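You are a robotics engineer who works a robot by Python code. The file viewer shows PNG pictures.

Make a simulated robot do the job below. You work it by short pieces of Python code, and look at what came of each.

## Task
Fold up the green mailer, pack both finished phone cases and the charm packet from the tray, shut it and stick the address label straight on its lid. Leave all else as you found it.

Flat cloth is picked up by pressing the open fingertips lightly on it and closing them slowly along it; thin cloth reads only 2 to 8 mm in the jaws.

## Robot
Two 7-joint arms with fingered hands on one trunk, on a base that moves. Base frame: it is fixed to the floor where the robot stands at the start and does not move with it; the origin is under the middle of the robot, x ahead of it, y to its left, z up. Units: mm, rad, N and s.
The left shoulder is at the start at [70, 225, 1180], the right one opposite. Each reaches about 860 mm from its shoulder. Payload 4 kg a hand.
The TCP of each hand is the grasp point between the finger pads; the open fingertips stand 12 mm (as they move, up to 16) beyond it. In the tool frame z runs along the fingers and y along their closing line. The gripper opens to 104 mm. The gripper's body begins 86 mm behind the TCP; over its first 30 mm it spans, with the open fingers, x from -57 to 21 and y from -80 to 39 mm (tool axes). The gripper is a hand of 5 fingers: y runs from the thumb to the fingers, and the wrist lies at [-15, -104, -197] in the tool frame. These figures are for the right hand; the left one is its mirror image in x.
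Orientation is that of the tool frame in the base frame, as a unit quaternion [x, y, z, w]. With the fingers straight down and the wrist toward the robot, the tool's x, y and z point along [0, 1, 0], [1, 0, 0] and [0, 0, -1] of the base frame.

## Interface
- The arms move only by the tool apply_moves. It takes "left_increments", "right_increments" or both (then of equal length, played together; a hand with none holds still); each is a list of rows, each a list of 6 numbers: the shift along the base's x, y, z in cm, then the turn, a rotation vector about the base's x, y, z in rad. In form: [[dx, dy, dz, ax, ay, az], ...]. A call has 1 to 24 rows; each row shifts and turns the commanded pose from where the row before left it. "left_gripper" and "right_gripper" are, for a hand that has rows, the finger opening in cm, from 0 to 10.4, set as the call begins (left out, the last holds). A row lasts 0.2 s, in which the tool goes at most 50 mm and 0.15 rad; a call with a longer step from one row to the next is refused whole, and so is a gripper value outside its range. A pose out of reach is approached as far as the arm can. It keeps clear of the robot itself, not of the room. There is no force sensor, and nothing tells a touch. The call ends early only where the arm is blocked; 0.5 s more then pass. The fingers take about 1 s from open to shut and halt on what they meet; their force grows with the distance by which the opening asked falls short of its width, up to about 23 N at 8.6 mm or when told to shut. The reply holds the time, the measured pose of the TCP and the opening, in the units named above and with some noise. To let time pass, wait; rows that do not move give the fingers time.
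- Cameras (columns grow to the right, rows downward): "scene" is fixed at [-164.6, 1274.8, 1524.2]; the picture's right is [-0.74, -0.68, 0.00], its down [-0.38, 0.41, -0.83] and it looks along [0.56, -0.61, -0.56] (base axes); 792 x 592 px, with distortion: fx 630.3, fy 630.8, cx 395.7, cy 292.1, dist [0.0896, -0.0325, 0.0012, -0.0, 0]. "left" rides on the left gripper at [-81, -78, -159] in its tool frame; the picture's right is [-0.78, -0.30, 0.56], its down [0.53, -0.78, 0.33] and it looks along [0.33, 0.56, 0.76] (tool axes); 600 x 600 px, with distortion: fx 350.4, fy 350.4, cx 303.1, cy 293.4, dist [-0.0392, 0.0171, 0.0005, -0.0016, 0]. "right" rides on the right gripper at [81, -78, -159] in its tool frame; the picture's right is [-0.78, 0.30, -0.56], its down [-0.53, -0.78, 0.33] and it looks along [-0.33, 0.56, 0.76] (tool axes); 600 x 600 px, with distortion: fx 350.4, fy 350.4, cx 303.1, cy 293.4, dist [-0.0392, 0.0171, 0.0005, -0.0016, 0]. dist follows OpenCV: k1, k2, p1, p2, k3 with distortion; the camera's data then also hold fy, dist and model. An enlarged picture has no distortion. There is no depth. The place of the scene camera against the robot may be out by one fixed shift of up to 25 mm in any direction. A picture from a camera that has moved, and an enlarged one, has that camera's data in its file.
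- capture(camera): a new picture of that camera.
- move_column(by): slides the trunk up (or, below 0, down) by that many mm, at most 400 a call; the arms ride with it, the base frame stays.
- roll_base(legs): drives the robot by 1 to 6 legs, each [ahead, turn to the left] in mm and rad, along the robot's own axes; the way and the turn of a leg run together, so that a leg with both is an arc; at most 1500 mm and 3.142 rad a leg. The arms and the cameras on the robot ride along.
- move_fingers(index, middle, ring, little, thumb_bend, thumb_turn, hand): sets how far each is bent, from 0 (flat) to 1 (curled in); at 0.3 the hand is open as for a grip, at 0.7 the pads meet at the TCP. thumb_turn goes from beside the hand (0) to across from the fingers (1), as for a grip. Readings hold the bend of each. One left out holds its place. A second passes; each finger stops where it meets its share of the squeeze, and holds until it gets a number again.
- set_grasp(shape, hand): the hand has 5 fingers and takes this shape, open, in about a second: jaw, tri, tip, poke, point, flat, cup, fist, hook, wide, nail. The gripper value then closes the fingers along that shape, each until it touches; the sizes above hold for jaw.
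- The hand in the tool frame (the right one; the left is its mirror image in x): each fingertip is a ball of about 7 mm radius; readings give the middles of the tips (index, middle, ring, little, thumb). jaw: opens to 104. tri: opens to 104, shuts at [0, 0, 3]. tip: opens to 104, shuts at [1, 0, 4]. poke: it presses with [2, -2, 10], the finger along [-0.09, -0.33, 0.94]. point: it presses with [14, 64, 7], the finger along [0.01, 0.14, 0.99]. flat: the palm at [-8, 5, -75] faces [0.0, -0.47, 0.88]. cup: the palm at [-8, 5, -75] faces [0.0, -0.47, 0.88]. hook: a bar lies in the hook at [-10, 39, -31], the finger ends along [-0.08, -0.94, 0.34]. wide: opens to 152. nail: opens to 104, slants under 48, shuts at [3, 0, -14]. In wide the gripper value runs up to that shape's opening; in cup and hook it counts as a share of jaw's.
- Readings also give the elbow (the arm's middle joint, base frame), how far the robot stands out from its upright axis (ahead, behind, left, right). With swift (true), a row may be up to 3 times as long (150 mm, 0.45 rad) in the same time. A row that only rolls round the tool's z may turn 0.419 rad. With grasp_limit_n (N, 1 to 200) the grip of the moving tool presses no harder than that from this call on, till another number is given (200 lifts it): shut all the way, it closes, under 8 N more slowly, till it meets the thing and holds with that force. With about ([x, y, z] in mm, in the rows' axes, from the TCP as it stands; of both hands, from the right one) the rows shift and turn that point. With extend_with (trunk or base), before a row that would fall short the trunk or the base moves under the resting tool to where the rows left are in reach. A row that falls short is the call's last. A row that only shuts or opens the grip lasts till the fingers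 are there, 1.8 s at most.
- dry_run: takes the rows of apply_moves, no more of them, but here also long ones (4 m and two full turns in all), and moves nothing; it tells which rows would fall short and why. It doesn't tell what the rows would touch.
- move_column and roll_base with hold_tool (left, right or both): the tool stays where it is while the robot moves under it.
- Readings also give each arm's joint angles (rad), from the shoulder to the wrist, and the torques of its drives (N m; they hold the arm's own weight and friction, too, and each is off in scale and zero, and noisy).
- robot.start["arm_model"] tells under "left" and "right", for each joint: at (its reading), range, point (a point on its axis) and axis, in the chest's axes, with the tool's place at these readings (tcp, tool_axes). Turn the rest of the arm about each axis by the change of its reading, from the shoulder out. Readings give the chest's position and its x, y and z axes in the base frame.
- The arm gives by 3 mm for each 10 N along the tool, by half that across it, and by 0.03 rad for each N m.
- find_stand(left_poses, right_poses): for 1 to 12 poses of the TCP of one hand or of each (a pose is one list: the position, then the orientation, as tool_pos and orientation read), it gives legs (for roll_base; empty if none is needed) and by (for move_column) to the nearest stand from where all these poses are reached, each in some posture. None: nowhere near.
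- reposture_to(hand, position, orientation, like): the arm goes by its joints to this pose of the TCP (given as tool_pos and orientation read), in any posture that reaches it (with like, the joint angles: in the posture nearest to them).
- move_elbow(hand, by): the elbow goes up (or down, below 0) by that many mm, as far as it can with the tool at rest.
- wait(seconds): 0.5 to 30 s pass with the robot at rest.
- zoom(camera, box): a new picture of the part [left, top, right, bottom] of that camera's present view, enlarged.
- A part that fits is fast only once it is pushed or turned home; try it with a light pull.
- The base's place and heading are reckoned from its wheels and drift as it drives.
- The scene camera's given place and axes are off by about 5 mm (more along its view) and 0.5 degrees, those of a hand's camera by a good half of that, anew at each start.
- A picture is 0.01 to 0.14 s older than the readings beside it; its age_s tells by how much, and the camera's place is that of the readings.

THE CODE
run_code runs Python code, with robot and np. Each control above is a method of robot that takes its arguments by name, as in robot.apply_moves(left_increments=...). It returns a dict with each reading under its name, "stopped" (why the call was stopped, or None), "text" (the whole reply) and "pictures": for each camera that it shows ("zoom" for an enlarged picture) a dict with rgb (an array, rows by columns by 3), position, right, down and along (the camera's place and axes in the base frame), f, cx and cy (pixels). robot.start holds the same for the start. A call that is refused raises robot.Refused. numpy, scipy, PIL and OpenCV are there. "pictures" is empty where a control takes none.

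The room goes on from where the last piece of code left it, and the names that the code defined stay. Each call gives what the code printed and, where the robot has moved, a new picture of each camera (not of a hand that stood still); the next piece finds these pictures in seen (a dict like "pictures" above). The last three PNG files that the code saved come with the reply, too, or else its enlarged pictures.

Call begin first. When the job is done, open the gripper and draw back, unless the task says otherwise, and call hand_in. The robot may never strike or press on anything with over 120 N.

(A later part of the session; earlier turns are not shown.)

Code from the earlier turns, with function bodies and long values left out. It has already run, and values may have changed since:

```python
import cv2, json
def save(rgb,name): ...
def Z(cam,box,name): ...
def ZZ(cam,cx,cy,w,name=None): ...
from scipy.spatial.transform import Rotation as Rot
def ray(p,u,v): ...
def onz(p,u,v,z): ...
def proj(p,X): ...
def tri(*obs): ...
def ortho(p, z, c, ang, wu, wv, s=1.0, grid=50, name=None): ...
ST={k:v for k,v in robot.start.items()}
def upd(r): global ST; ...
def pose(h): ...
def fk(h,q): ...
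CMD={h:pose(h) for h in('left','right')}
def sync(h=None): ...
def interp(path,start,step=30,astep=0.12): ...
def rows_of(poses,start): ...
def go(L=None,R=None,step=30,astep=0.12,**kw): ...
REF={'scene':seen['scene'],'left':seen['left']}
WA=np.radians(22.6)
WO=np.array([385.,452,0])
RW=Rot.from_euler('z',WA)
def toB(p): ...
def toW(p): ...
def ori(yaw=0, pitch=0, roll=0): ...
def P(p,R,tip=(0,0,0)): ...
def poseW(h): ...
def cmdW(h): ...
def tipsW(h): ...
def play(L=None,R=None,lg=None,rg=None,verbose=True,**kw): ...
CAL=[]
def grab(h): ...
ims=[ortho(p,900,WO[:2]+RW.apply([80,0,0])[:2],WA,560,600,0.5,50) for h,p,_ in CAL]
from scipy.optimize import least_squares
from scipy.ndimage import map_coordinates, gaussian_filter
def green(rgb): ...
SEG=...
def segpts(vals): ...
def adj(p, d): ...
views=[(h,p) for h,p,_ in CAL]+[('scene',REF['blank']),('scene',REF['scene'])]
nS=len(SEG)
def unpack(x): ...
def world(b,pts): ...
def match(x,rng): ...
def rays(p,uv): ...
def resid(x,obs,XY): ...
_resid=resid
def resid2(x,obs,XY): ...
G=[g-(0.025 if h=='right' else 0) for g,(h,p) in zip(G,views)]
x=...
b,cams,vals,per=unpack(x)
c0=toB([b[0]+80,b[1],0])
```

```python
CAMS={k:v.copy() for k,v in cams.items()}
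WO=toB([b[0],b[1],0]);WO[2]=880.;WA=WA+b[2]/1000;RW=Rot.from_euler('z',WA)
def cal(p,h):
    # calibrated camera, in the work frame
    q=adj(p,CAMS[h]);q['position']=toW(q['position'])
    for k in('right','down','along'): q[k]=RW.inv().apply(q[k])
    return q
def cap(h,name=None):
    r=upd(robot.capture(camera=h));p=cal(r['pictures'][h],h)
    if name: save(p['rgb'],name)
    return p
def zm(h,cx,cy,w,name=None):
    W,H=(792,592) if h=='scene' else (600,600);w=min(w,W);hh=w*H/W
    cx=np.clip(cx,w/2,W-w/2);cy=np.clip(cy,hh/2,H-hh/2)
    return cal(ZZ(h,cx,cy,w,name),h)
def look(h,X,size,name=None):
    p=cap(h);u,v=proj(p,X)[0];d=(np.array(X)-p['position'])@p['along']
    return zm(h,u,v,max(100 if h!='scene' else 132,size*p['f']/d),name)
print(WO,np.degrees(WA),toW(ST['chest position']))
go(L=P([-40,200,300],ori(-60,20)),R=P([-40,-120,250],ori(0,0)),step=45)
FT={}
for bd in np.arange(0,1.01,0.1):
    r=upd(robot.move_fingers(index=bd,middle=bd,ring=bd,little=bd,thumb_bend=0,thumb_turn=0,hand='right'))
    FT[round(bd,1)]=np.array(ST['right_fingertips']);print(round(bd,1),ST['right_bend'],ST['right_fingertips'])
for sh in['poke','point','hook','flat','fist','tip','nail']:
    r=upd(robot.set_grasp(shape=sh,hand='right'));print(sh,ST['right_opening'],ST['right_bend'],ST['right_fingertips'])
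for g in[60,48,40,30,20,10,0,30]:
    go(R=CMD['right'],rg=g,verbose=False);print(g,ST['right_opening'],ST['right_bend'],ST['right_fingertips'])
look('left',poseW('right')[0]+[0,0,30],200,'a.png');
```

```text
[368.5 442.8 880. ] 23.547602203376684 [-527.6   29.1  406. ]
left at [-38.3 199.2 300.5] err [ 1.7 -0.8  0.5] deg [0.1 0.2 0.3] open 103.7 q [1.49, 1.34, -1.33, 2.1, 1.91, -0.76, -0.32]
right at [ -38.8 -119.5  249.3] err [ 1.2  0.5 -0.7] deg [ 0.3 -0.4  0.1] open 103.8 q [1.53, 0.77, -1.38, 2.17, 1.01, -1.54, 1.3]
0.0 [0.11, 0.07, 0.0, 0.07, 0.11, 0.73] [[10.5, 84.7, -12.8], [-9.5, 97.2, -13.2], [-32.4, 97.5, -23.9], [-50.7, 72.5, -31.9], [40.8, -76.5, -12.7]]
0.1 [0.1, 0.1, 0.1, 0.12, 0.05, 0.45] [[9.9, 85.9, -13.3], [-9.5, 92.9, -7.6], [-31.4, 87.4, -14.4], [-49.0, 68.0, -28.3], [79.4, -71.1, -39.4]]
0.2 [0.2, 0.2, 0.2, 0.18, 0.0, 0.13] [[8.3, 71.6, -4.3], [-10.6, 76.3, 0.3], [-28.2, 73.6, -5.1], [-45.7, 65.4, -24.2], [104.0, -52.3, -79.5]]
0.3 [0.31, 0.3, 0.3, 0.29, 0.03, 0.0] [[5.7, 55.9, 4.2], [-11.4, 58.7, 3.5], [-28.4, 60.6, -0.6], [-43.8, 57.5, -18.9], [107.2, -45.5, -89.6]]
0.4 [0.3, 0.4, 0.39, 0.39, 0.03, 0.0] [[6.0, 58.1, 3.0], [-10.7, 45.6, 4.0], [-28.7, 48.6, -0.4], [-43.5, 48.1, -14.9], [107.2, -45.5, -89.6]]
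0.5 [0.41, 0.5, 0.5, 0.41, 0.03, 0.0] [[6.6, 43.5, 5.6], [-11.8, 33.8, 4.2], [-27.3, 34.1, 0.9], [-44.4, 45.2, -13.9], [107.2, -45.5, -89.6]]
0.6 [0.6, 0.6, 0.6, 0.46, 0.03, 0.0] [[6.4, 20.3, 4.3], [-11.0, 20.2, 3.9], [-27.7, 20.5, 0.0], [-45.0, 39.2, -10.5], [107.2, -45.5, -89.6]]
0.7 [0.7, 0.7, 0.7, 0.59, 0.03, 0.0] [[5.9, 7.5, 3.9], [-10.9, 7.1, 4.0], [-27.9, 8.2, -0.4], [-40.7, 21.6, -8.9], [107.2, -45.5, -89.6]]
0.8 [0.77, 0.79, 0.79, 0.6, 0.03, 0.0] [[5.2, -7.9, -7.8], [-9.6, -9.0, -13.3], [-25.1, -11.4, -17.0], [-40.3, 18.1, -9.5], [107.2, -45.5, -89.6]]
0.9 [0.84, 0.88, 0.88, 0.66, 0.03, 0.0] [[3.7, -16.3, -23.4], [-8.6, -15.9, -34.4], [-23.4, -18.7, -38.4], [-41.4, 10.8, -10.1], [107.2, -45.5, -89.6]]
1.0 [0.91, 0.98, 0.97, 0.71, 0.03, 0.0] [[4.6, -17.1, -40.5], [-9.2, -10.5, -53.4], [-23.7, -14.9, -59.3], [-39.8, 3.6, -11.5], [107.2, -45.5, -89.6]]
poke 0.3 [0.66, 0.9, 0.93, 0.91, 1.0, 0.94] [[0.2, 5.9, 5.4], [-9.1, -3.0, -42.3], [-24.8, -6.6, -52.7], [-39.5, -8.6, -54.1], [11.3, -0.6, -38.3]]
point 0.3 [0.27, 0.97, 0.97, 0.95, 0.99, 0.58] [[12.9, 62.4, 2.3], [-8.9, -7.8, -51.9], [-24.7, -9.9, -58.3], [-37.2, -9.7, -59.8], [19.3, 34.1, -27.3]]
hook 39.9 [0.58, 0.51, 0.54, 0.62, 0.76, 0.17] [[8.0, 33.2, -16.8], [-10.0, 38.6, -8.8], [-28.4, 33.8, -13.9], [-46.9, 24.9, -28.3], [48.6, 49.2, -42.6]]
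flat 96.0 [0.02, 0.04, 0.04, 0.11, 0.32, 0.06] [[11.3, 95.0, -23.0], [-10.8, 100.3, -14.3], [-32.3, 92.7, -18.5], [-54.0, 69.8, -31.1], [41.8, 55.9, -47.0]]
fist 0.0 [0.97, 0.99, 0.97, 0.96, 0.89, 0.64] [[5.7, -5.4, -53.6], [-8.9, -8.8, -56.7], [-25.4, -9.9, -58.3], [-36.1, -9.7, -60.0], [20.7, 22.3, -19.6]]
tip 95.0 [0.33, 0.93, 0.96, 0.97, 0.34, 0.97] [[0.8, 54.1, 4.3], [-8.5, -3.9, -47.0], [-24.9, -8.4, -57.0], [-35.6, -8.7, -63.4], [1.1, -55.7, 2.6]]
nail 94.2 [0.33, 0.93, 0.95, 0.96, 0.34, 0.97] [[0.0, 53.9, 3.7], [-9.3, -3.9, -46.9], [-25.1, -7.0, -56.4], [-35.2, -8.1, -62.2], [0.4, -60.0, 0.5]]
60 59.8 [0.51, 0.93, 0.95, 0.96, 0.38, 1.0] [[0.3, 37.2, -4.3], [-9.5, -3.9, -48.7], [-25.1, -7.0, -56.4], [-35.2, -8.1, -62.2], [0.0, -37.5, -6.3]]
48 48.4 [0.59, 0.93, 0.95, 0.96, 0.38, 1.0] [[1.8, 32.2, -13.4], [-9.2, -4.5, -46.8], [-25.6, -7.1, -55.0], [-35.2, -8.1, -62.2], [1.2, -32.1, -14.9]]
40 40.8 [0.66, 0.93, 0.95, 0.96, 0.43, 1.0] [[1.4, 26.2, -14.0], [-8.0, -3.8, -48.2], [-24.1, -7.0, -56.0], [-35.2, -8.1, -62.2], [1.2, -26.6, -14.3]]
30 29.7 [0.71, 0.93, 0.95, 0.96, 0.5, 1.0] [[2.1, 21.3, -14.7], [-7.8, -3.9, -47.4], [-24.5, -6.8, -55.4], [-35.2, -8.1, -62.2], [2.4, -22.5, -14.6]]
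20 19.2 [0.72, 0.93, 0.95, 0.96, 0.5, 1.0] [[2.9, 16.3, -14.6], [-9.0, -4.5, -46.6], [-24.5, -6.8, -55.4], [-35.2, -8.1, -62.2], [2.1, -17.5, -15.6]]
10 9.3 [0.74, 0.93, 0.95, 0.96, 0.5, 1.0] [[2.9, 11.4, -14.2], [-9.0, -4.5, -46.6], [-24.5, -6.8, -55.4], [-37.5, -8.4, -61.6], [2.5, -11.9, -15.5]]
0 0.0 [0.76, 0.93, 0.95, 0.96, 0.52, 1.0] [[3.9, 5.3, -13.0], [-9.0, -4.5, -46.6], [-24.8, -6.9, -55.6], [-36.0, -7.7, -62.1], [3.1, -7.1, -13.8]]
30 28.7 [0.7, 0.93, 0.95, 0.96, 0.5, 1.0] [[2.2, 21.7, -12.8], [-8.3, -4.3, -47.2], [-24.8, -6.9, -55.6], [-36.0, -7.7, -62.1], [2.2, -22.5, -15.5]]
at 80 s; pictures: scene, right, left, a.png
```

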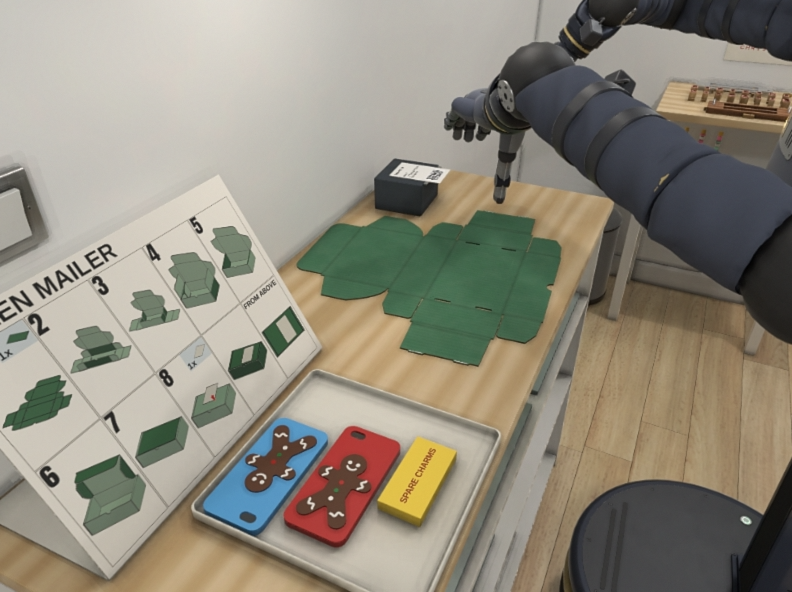

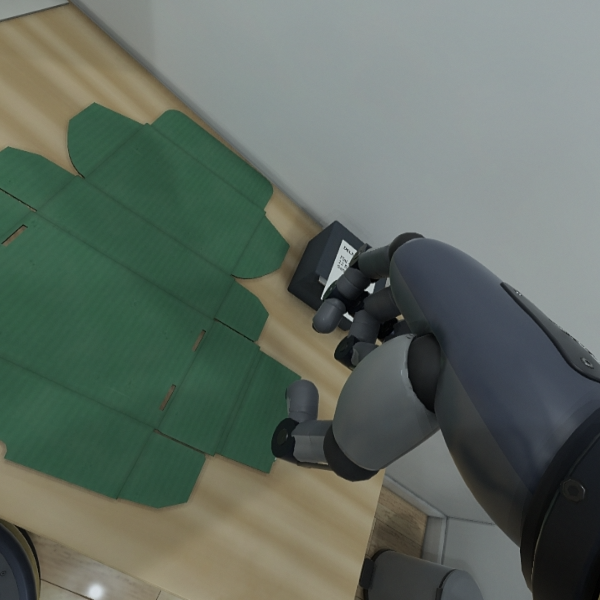

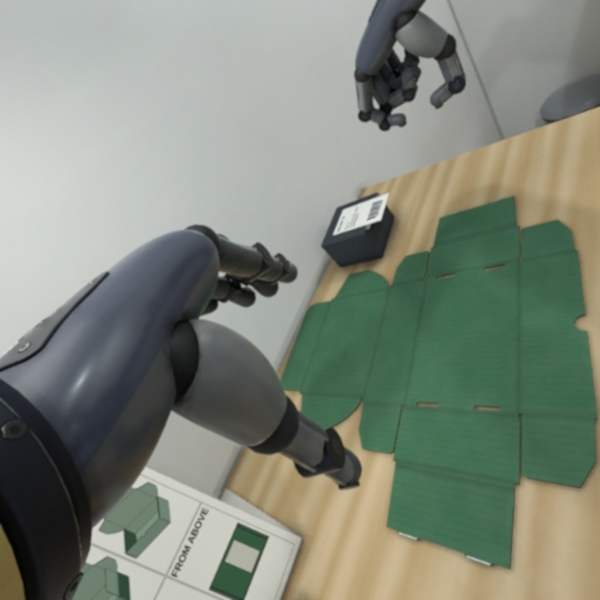

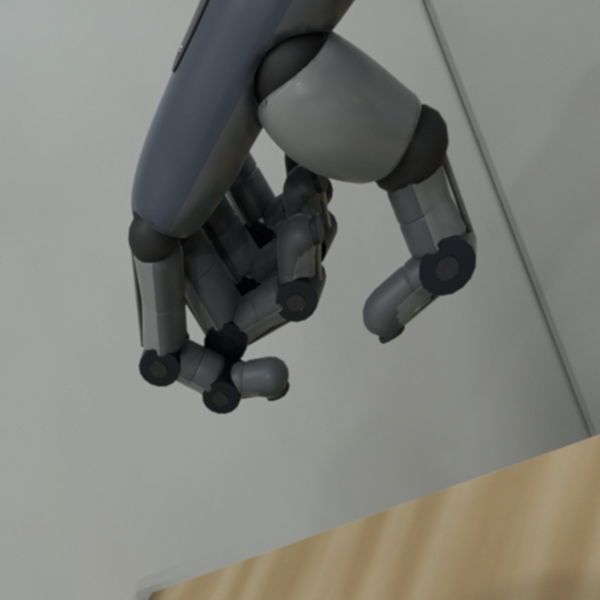

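```python
def planeview(p,o,er,ed,wr,wd,s=3,grid=10,name=None,lab=(0,0),sg=(1,1)):
    # picture of the plane through o; er: right, ed: down
    H,W=int(wd*s),int(wr*s)
    D,Rr=np.meshgrid((np.arange(H)+.5)/s-wd/2,(np.arange(W)+.5)/s-wr/2,indexing='ij')
    X=(np.array(o,float)+Rr[...,None]*np.array(er,float)+D[...,None]*np.array(ed,float)).reshape(-1,3)-p['position']
    cz=X@p['along'];x=X@p['right']/cz;y=X@p['down']/cz;r2=x*x+y*y
    if p.get('dist') is not None:
        k1,k2,p1,p2,k3=p['dist'];rad=1+k1*r2+k2*r2**2
        x,y=x*rad+2*p1*x*y+p2*(r2+2*x*x),y*rad+p1*(r2+2*y*y)+2*p2*x*y
    mu=x*p['f']+p['cx'];mv=y*p.get('fy',p['f'])+p['cy'];mu[(cz<=0)|(r2>2)]=-10
    im=cv2.remap(np.ascontiguousarray(p['rgb']).astype(np.uint8),mu.reshape(H,W).astype(np.float32),mv.reshape(H,W).astype(np.float32),cv2.INTER_LINEAR)
    im=(255*(im/255.)**0.75).astype(np.uint8)
    if grid:
        ov=im.copy()
        for g in np.arange(-1000,1001,grid):
            c=int(round(((g-lab[0])*sg[0]+wr/2)*s));r=int(round(((g-lab[1])*sg[1]+wd/2)*s))
            if 0<=c<W: cv2.line(ov,(c,0),(c,H),(255,255,0),1)
            if 0<=r<H: cv2.line(ov,(0,r),(W,r),(255,255,0),1)
        im=cv2.addWeighted(im,0.75,ov,0.25,0)
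        k=grid*int(np.ceil(34/(grid*s)))
        for g in np.arange(-k*40,k*40+1,k):
            c=int(round(((g-lab[0])*sg[0]+wr/2)*s));r=int(round(((g-lab[1])*sg[1]+wd/2)*s))
            if 0<=c<W: cv2.putText(im,str(int(g)),(c-8,12),0,0.38,(255,0,0),1)
            if 14<=r<H: cv2.putText(im,str(int(g)),(1,r+4),0,0.38,(255,0,0),1)
    if name: save(im,name)
    return im
def top(p,z,c,wx,wy,s=2,grid=20,name=None): return planeview(p,[c[0],c[1],z],[0,-1,0],[-1,0,0],wy,wx,s,grid,name,lab=(c[1],c[0]),sg=(-1,-1))
def side(size=220,s=2.5):
    p,R=poseW('right');o=p+R.apply([3,0,-60]);im=look('left',o,size*1.15)
    v=planeview(im,o,R.apply([0,-1,0]),R.apply([0,0,1]),size,size,s,10,lab=(0,-60),sg=(-1,1))
    return v
go(L=P([0,170,230],ori(-70,45)),R=P([-40,-90,200],ori(0,0)),step=45)
pc=cap('left');p,R=poseW('right');print(R.inv().apply(pc['position']-p))
vs=[side()]
def shape(h,s,g=None,**kw):
    upd(robot.set_grasp(shape=s,hand=h))
    if g is not None: play(**{'L' if h=='left' else 'R':[CMD[h]]*4,('lg' if h=='left' else 'rg'):g},verbose=False,**kw)
    upd(robot.wait(seconds=1.0))
for s,g in[('poke',None),('point',None),('jaw',104),('tip',20),('flat',None)]:
    shape('right',s,g);vs.append(side());print(s,ST['right_bend'],ST['right_fingertips'])
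save(np.vstack([np.hstack(vs[:3]),np.hstack(vs[3:])]),'a.png')
```

```text
left at [  0.1 170.6 231.5] err [0.1 0.6 1.5] deg [-0.3  0.2  0.2] open 103.7 q [0.9, 1.21, -1.07, 1.84, 2.75, -0.58, -1.49]
right at [-40.1 -88.3 199.5] err [-0.1  1.7 -0.5] deg [ 0.3 -0.4  0.1] open 28.8 q [1.45, 0.68, -1.45, 2.15, 0.88, -1.54, 1.38]
[388.4 -94.9 -87. ]
poke [0.71, 0.93, 0.95, 0.96, 1.0, 1.0] [[2.0, 1.4, 2.7], [-8.0, -4.3, -46.8], [-25.7, -7.3, -54.6], [-37.1, -8.6, -60.6], [5.5, -2.9, -40.8]]
point [0.29, 1.0, 1.0, 1.0, 0.99, 0.87] [[13.7, 62.9, -0.1], [-9.9, -7.7, -57.6], [-24.9, -9.9, -63.6], [-36.4, -10.0, -66.3], [17.5, 30.5, -26.8]]
jaw [0.3, 0.3, 0.3, 0.3, 0.35, 0.97] [[7.0, 57.4, 3.3], [-10.6, 58.7, 3.4], [-27.5, 59.6, 0.7], [-42.9, 56.5, -18.7], [-0.4, -60.0, 1.1]]
tip [0.62, 0.93, 0.95, 0.96, 0.61, 1.0] [[0.0, 16.8, 4.9], [-8.5, -3.7, -46.6], [-25.2, -7.2, -55.7], [-36.8, -6.9, -61.8], [0.2, -18.0, 2.2]]
flat [0.0, 0.0, 0.0, 0.02, 0.71, 0.0] [[11.9, 95.9, -24.6], [-10.2, 106.1, -18.9], [-33.0, 96.3, -24.0], [-54.7, 74.1, -33.5], [40.3, 55.8, -47.1]]
at 98 s; pictures: scene, right, left, a.png
```

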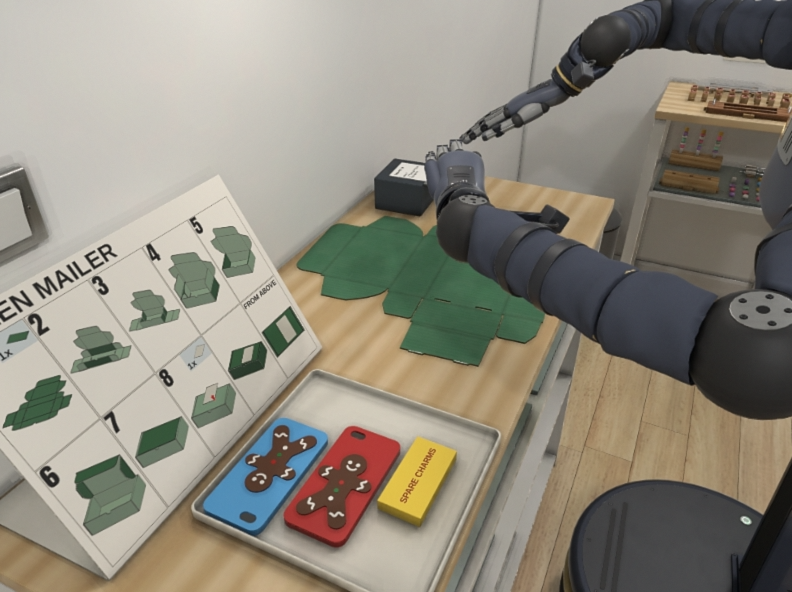

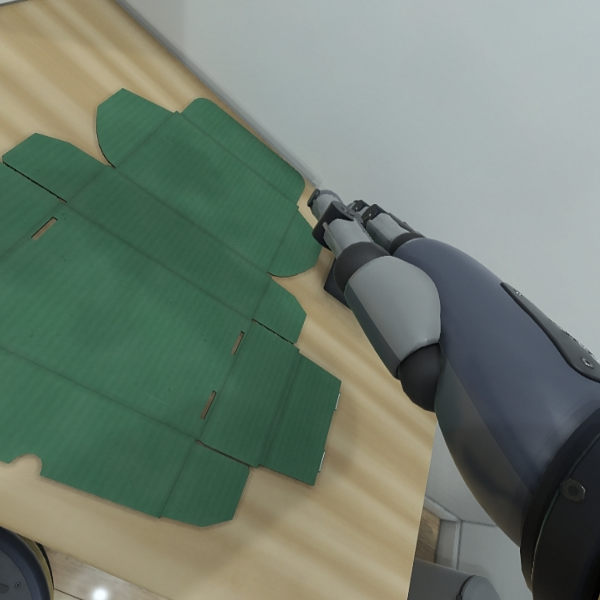

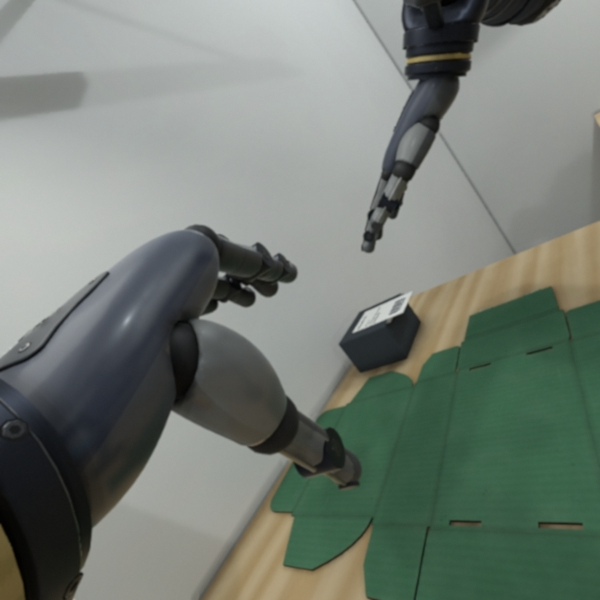

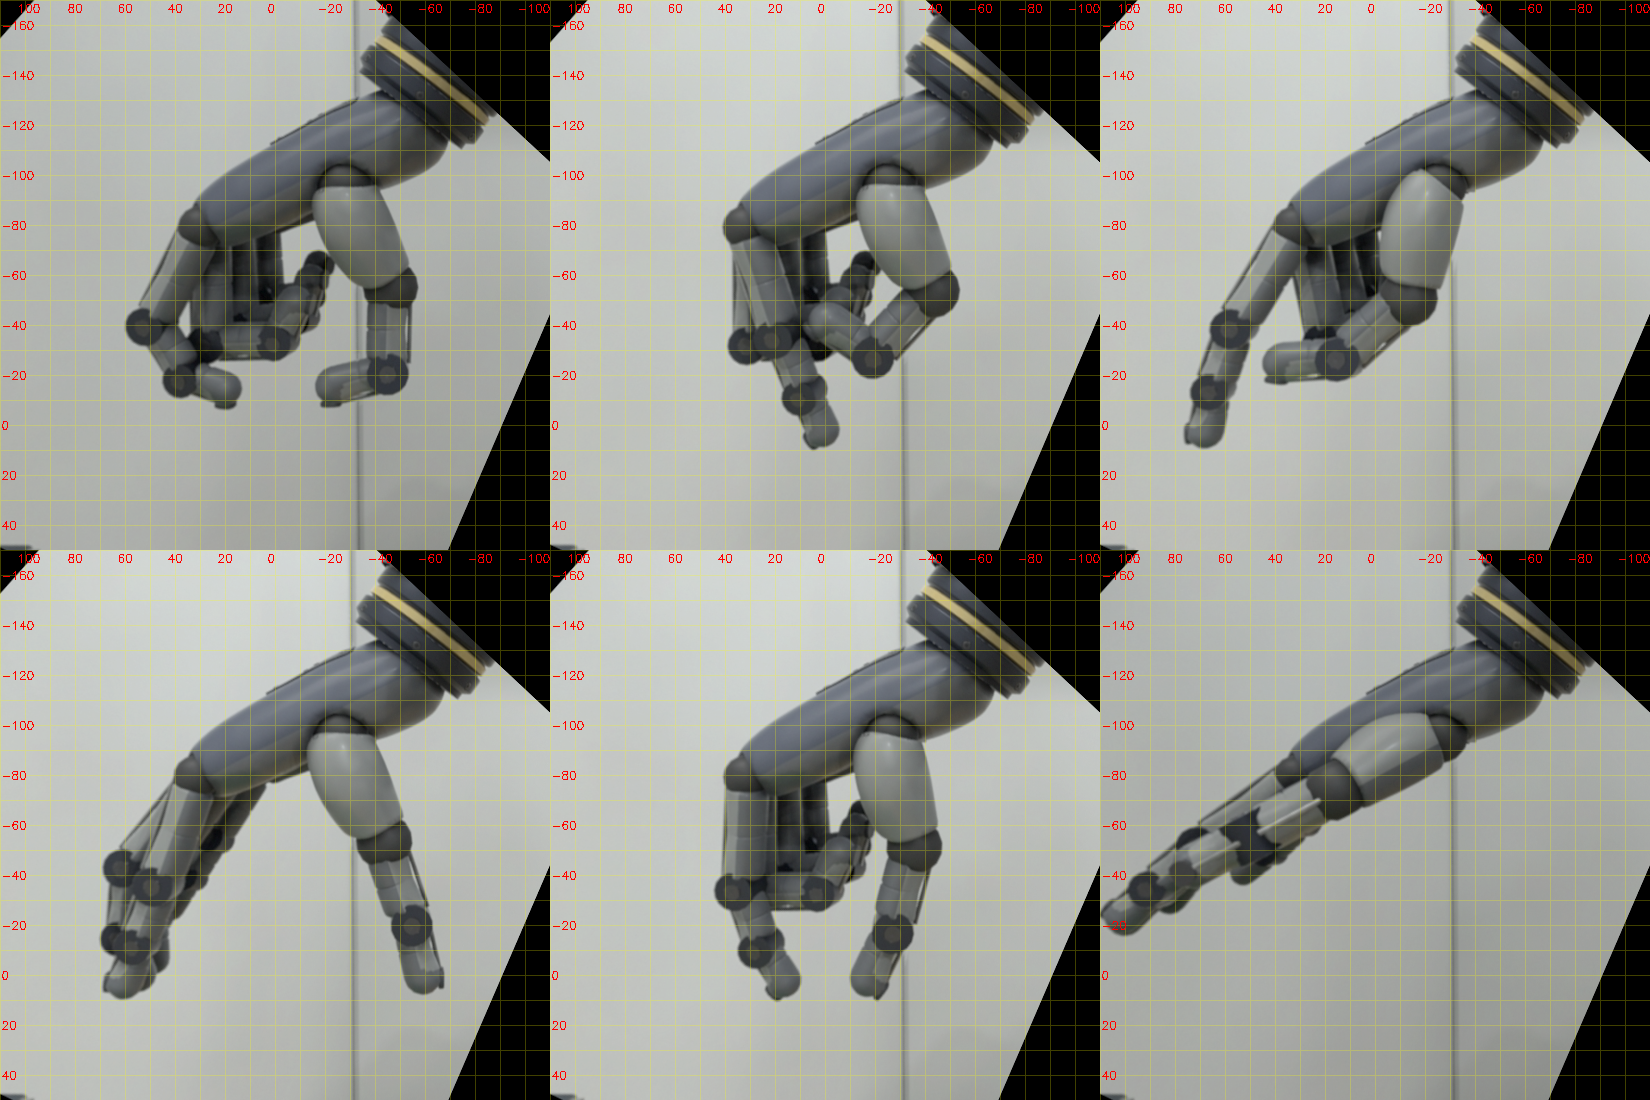

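```python
def jac(h):
    q=np.array(ST[h+'_joint angles']);p0,R0,_=fk(h,q);J=np.zeros((6,7))
    for i in range(7):
        d=q.copy();d[i]+=1e-4;p,R,_=fk(h,d);J[:3,i]=(p-p0)/1e-4/1000;J[3:,i]=Rot.from_matrix(R@R0.T).as_rotvec()/1e-4
    C=RW.inv().as_matrix()@np.array(ST['chest axes']).T
    J[:3]=C@J[:3];J[3:]=C@J[3:];return J
def tau(h): return np.array(ST[h+'_joint torques'])
def force(h,t0):
    # force that the surroundings put on the hand (W axes)
    return -np.linalg.lstsq(jac(h)[:3].T,tau(h)-t0,rcond=None)[0]
def K(h): return 'L' if h=='left' else 'R'
def mv(h,p,R=None,tip=(0,0,0),g=None,**kw):
    R=cmdW(h)[1] if R is None else R
    a={K(h):P(p,R,tip)};
    if g is not None: a['lg' if h=='left' else 'rg']=g
    return go(**a,**kw)
def rel(h,d,**kw): return mv(h,cmdW(h)[0]+np.array(d,float),**kw)
go(L=P([10,112,120],ori(-90,0)),R=P([-100,-120,200],ori(0,0)),step=40)
mv('left',[10,112,24],step=20)
upd(robot.wait(seconds=0.5));t0=tau('left')
for z in[20,18,16,14,13,12,11]:
    mv('left',[10,112,z],verbose=False);print(z,poseW('left')[0],tipsW('left')[:,2],force('left',t0))
```

```text
left at [ 11.1 114.4 120. ] err [1.1 2.4 0. ] deg [ 0.1 -0.   0.2] open 103.7 q [1.37, 0.75, -1.52, 1.58, 1.89, -1.0, -0.83]
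right at [-100.8 -117.6  198.1] err [-0.8  2.4 -1.9] deg [ 0.1 -0.2  0.1] open 0.3 q [1.46, 0.83, -1.46, 2.38, 0.89, -1.58, 1.46]
left at [ 10.5 111.5  25. ] err [ 0.5 -0.5  1. ] deg [ 0.1 -0.   0.2] open 103.7 q [1.2, 0.69, -1.56, 1.46, 1.84, -0.88, -0.96]
20 [ 10.  113.9  20. ] [17.2 16.2 20.3 39.3 17.6] [-1.3  2.1  1.9]
18 [ 11.1 113.   18.7] [15.9 15.  19.1 38.1 16.3] [-1.1  1.8  1.9]
16 [ 10.5 112.6  16.2] [13.4 12.4 16.5 35.5 13.8] [-1.   1.7  1.6]
14 [ 10.1 112.5  16. ] [13.1 12.1 16.3 35.3 13.7] [-1.   1.9  1.9]
13 [ 10.7 113.8  14.8] [12.  11.1 15.3 34.3 12.3] [ 1.4 -0.5  1.6]
12 [ 10.9 113.8  14.7] [11.9 11.  15.2 34.2 12.2] [-0.3  1.7  4. ]
11 [ 10.8 111.1  14.4] [12.1 11.1 15.3 34.3 11.5] [-0.2  2.   6.1]
at 106 s; pictures: scene, right, left
```

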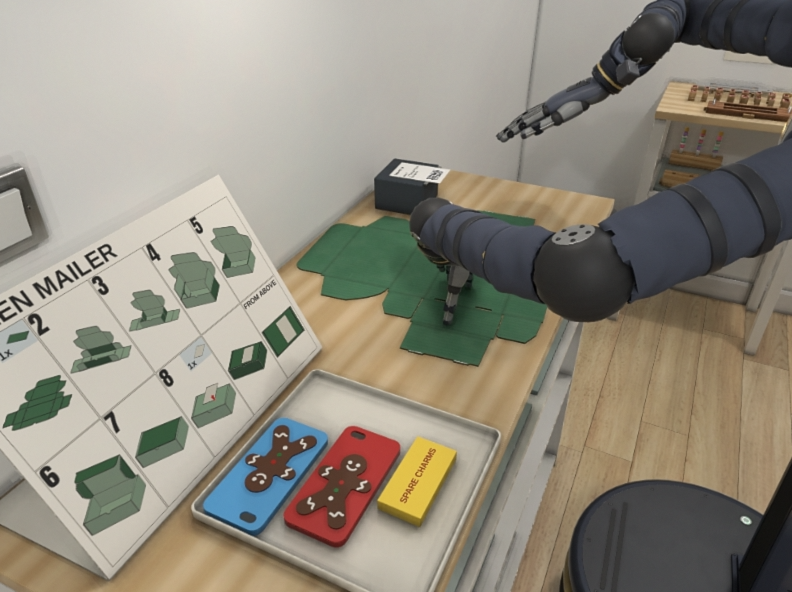

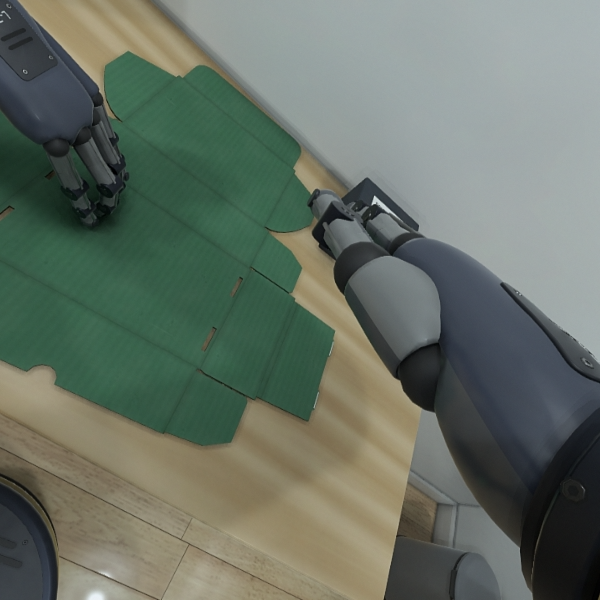

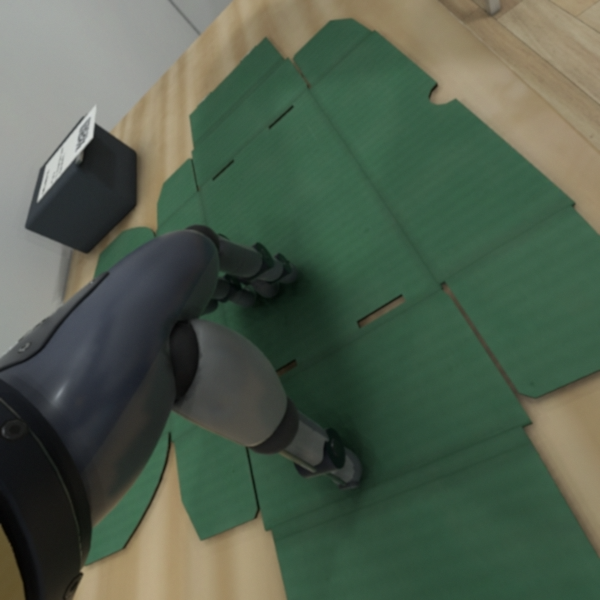

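```python
mv('left',[10,112,9.5])
shape('right','nail',40)
print(ST['right_bend'],ST['right_fingertips'])
def fing(h,w=1.0,**kw):
    upd(robot.move_fingers(hand=h,**kw))
    if w: upd(robot.wait(seconds=w))
    print(h,ST[h+'_bend'],ST[h+'_fingertips'])
fing('right',index=0,middle=0,ring=0,little=0,w=2)
```

```text
left at [ 11.1 111.3  14.1] err [ 1.1 -0.7  4.6] deg [-0.8 -0.3  0.2] open 104.1 q [1.17, 0.68, -1.54, 1.43, 1.85, -0.86, -1.0]
[0.65, 0.93, 0.95, 0.96, 0.43, 1.0] [[2.0, 26.6, -13.8], [-9.3, -4.7, -46.3], [-24.4, -6.9, -55.1], [-36.3, -8.1, -62.0], [1.4, -27.6, -14.5]]
right [0.07, 0.24, 0.32, 0.42, 0.44, 0.98] [[11.1, 90.8, -18.6], [-9.3, 69.8, -7.6], [-30.4, 58.6, -12.6], [-45.9, 48.4, -25.9], [1.4, -27.6, -14.5]]
at 114 s; pictures: scene, right
```

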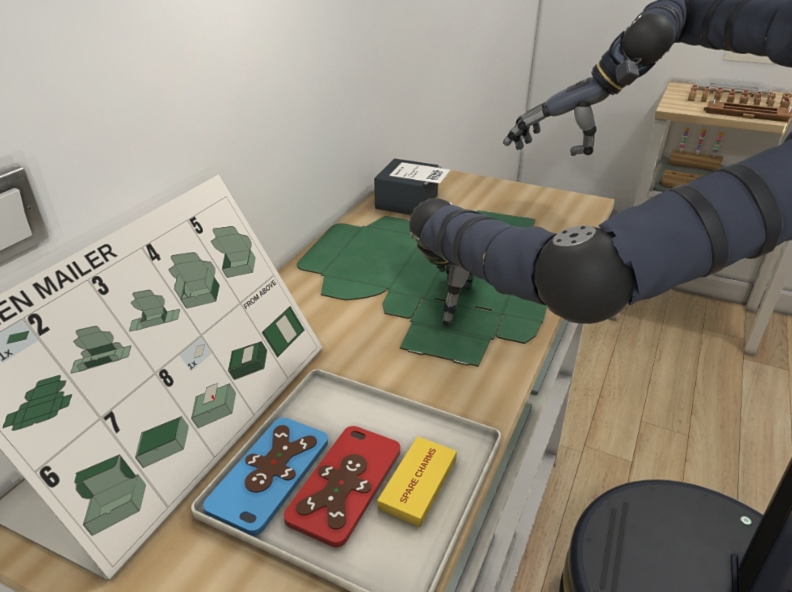

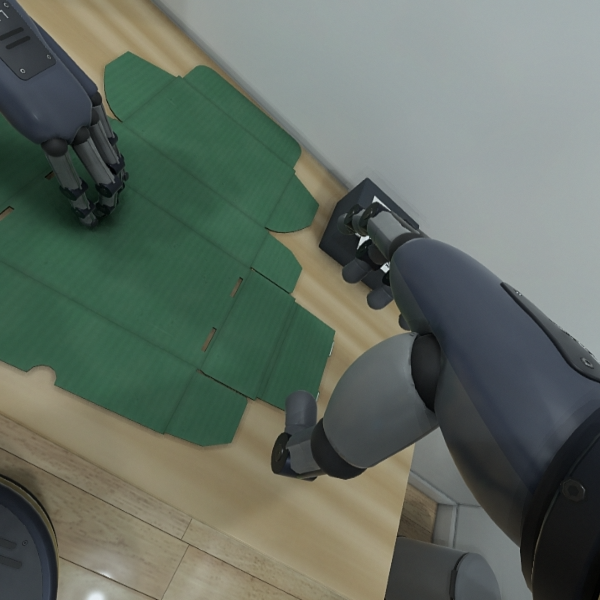

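```python
fing('right',index=0,middle=0,ring=0,little=0,w=0.5)
fing('right',index=0,middle=0,ring=0,little=0,w=0.5)
TH=np.array(ST['right_fingertips'][4])
mv('right',[-153,-55,60],ori(0,0),tip=TH)
mv('right',[-153,-55,18],ori(0,0),tip=TH,step=15)
upd(robot.wait(seconds=0.5));t0=tau('right')
for z in[14,12,10,9,8,7,6]:
    mv('right',[-153,-55,z],tip=TH,verbose=False);print(z,tipsW('right')[4],tipsW('right')[:,2],ST['right_fingertips'][4],force('right',t0))
look('left',[-145,-55,8],70,'a.png');look('right',[-145,-55,8],60,'b.png');
```

```text
right [0.0, 0.07, 0.13, 0.12, 0.41, 1.0] [[12.0, 98.1, -27.4], [-11.6, 96.8, -13.3], [-32.2, 83.3, -15.5], [-52.4, 69.9, -31.0], [1.4, -27.6, -14.5]]
right [0.0, 0.0, 0.0, 0.01, 0.41, 1.0] [[12.0, 98.1, -27.4], [-11.0, 107.4, -22.9], [-31.6, 97.0, -24.6], [-52.9, 76.0, -35.4], [1.4, -27.6, -14.5]]
right at [-125.5  -55.2   43.8] err [-0.1  1.2 -1.7] deg [ 0.  -0.3  0.1] open 112.5 q [1.13, 0.59, -1.73, 2.24, 0.38, -1.55, 1.67]
right at [-125.   -55.9    2.6] err [ 0.4  0.5 -0.9] deg [ 0.2 -0.3  0.3] open 112.5 q [1.07, 0.58, -1.78, 2.15, 0.29, -1.47, 1.69]
14 [-153.1  -55.9   13.3] [27.  20.  24.1 34.8 13.3] [1.4, -27.6, -14.5] [-1.1 -1.6  2.3]
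12 [-151.9  -54.8   10.4] [24.1 17.1 21.2 31.9 10.4] [1.4, -27.6, -14.5] [-0.3 -1.2  2.4]
10 [-152.2  -55.3    8.8] [22.5 15.5 19.6 30.3  8.8] [1.4, -27.6, -14.5] [-1.  -1.2  1. ]
9 [-151.9  -54.3    8.3] [22.  15.  19.1 29.8  8.3] [1.4, -27.6, -14.5] [ 0.6 -0.3  1.2]
8 [-153.6  -56.     7.1] [20.8 13.8 17.9 28.6  7.1] [1.4, -27.6, -14.5] [-0.  -1.6  3. ]
7 [-154.   -55.7    7. ] [20.7 13.7 17.8 28.5  7. ] [1.4, -27.6, -14.5] [ 0.  -2.   4.2]
6 [-152.6  -55.5    8.4] [21.1 14.1 18.1 28.7  8.4] [1.4, -27.1, -15.2] [-0.3 -0.1  6.1]
at 124 s; pictures: scene, right, a.png, b.png
```

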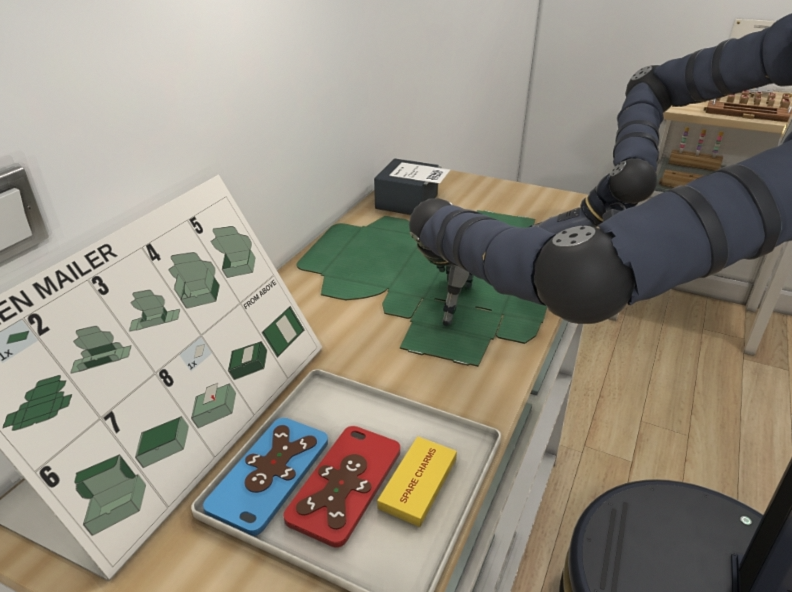

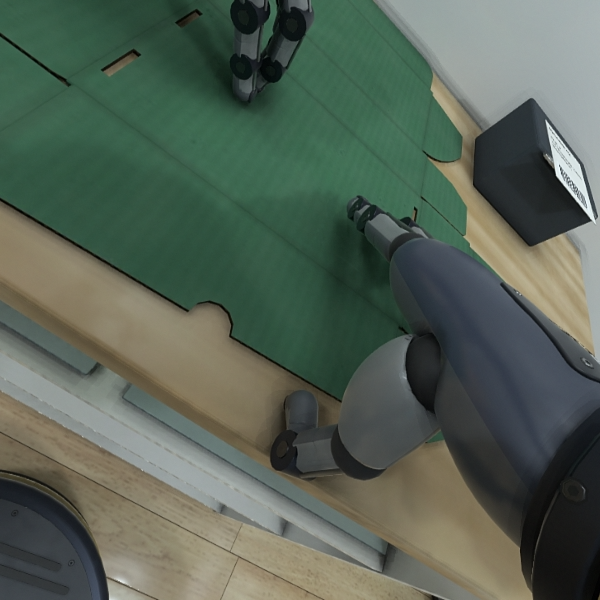

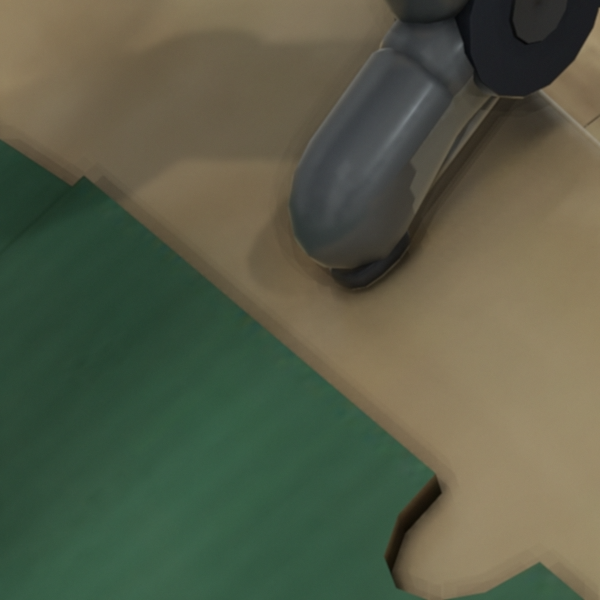

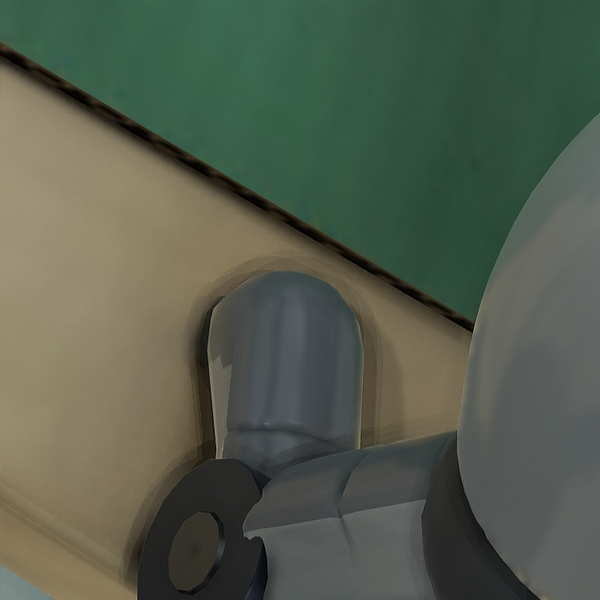

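```python
ims=[]
for x_ in[-146,-143,-141,-139,-137,-135]:
    mv('right',[x_,-55,6.5],tip=TH,verbose=False,step=3);print(x_,tipsW('right')[4],ST['right_fingertips'][4],force('right',t0))
    ims.append(cv2.resize(look('left',[-138,-45,5],70)['rgb'],(400,400)))
save(np.vstack([np.hstack(ims[:3]),np.hstack(ims[3:])]),'a.png')
look('right',[-135,-45,8],80,'b.png');
```

```text
-146 [-148.5  -54.4    7.5] [1.1, -29.4, -15.1] [-3.4 -1.4  6.8]
-143 [-145.3  -54.7    8.5] [1.1, -29.4, -15.1] [-3.  -1.3  6. ]
-141 [-143.5  -54.8    8. ] [1.1, -29.4, -15.1] [-3.4 -1.4  6.1]
-139 [-141.7  -54.     7.8] [1.0, -30.0, -14.4] [-4.  -0.1  5.6]
-137 [-141.6  -54.7    8.4] [1.0, -30.0, -14.4] [-6.1 -1.3  7.3]
-135 [-139.4  -54.6    9. ] [0.7, -30.3, -15.0] [-8.3 -2.8  8.4]
at 128 s; pictures: scene, right, a.png, b.png
```

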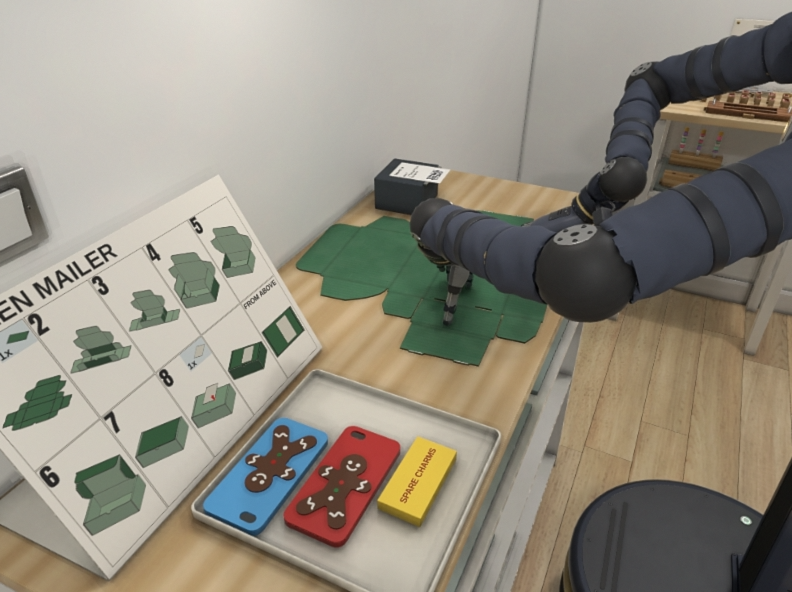

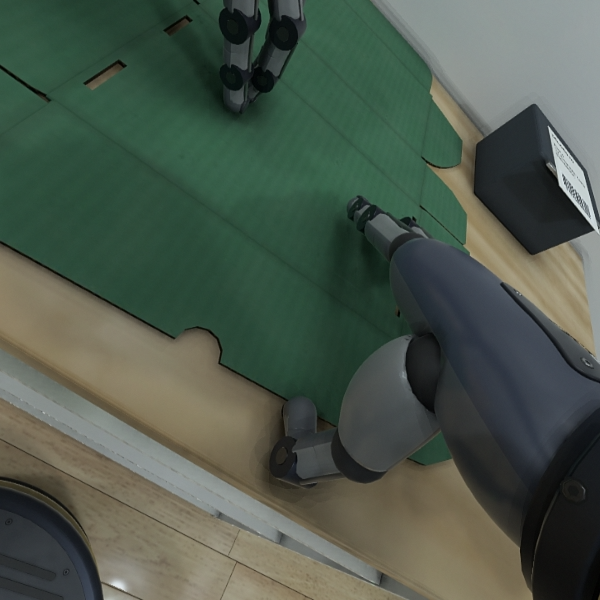

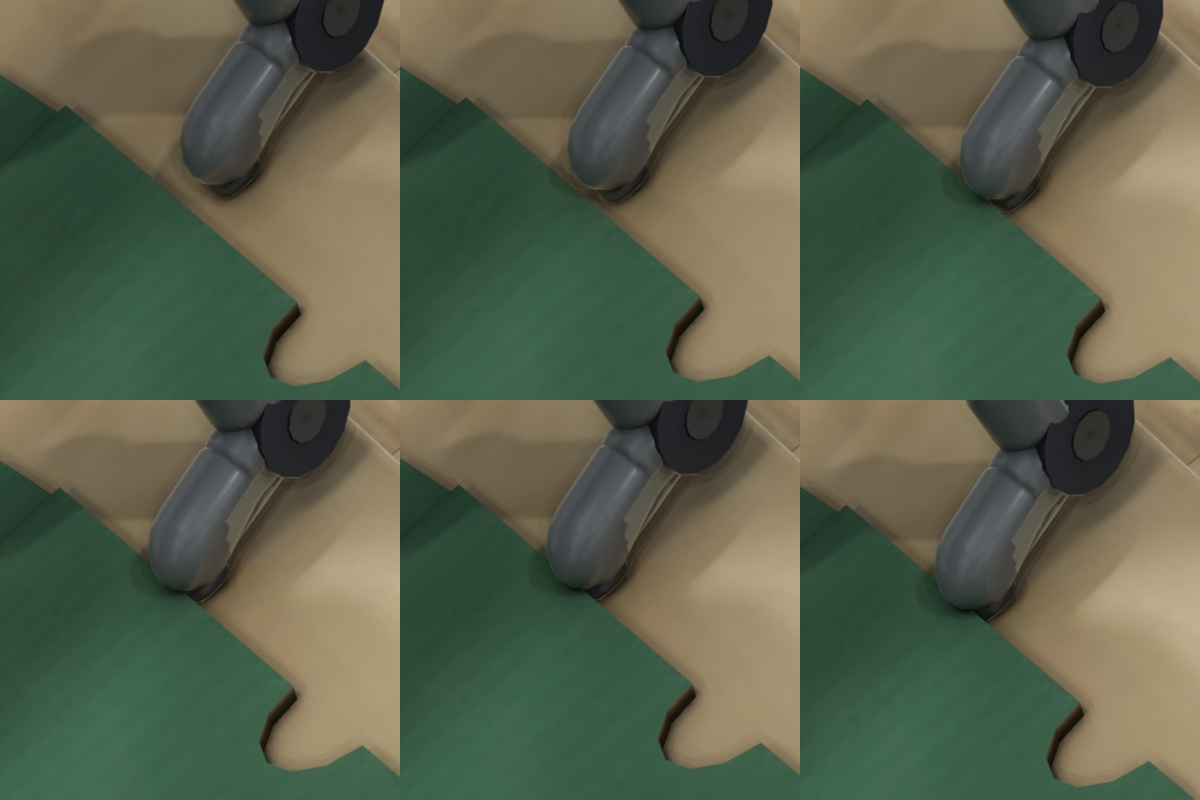

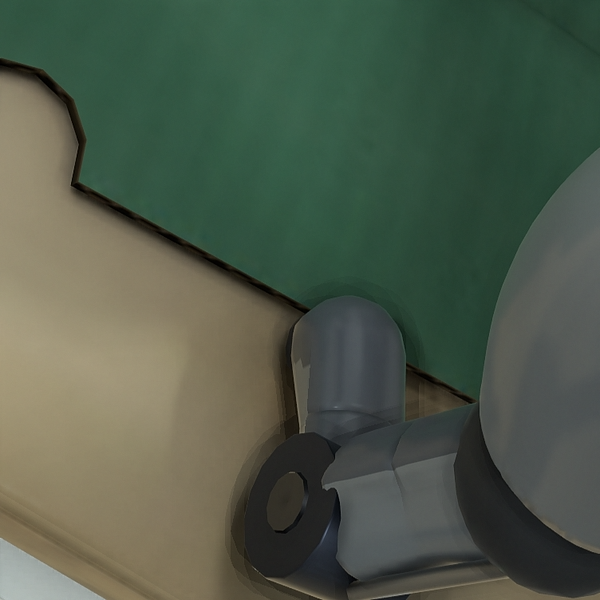

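```python
ims=[]
for x_,z in[(-135.5,9),(-135.5,12),(-135,15),(-134,19),(-132,24),(-130,29)]:
    mv('right',[x_,-55,z],tip=TH,verbose=False,step=2);print(x_,tipsW('right')[4],ST['right_fingertips'][4],force('right',t0))
    ims.append(cv2.resize(look('left',[-138,-45,12],70)['rgb'],(400,400)))
save(np.vstack([np.hstack(ims[:3]),np.hstack(ims[3:])]),'a.png')
```

```text
-135.5 [-139.4  -55.6    8.4] [0.7, -30.3, -15.0] [-4.8 -0.6  2.9]
-135.5 [-138.4  -55.9   10.5] [1.1, -29.8, -14.3] [-2.4 -0.7 -0.5]
-135 [-136.9  -53.8   13.8] [2.1, -28.5, -14.6] [-1.1 -1.   0.4]
-134 [-135.4  -52.7   19. ] [2.1, -28.5, -14.6] [-1.1 -0.   0.2]
-132 [-131.9  -52.4   21.8] [2.1, -28.5, -14.6] [-1.5 -0.2  0.6]
-130 [-128.8  -54.2   27.5] [2.1, -28.5, -14.6] [-3.  -1.9  1.8]
at 134 s; pictures: scene, right, a.png
```

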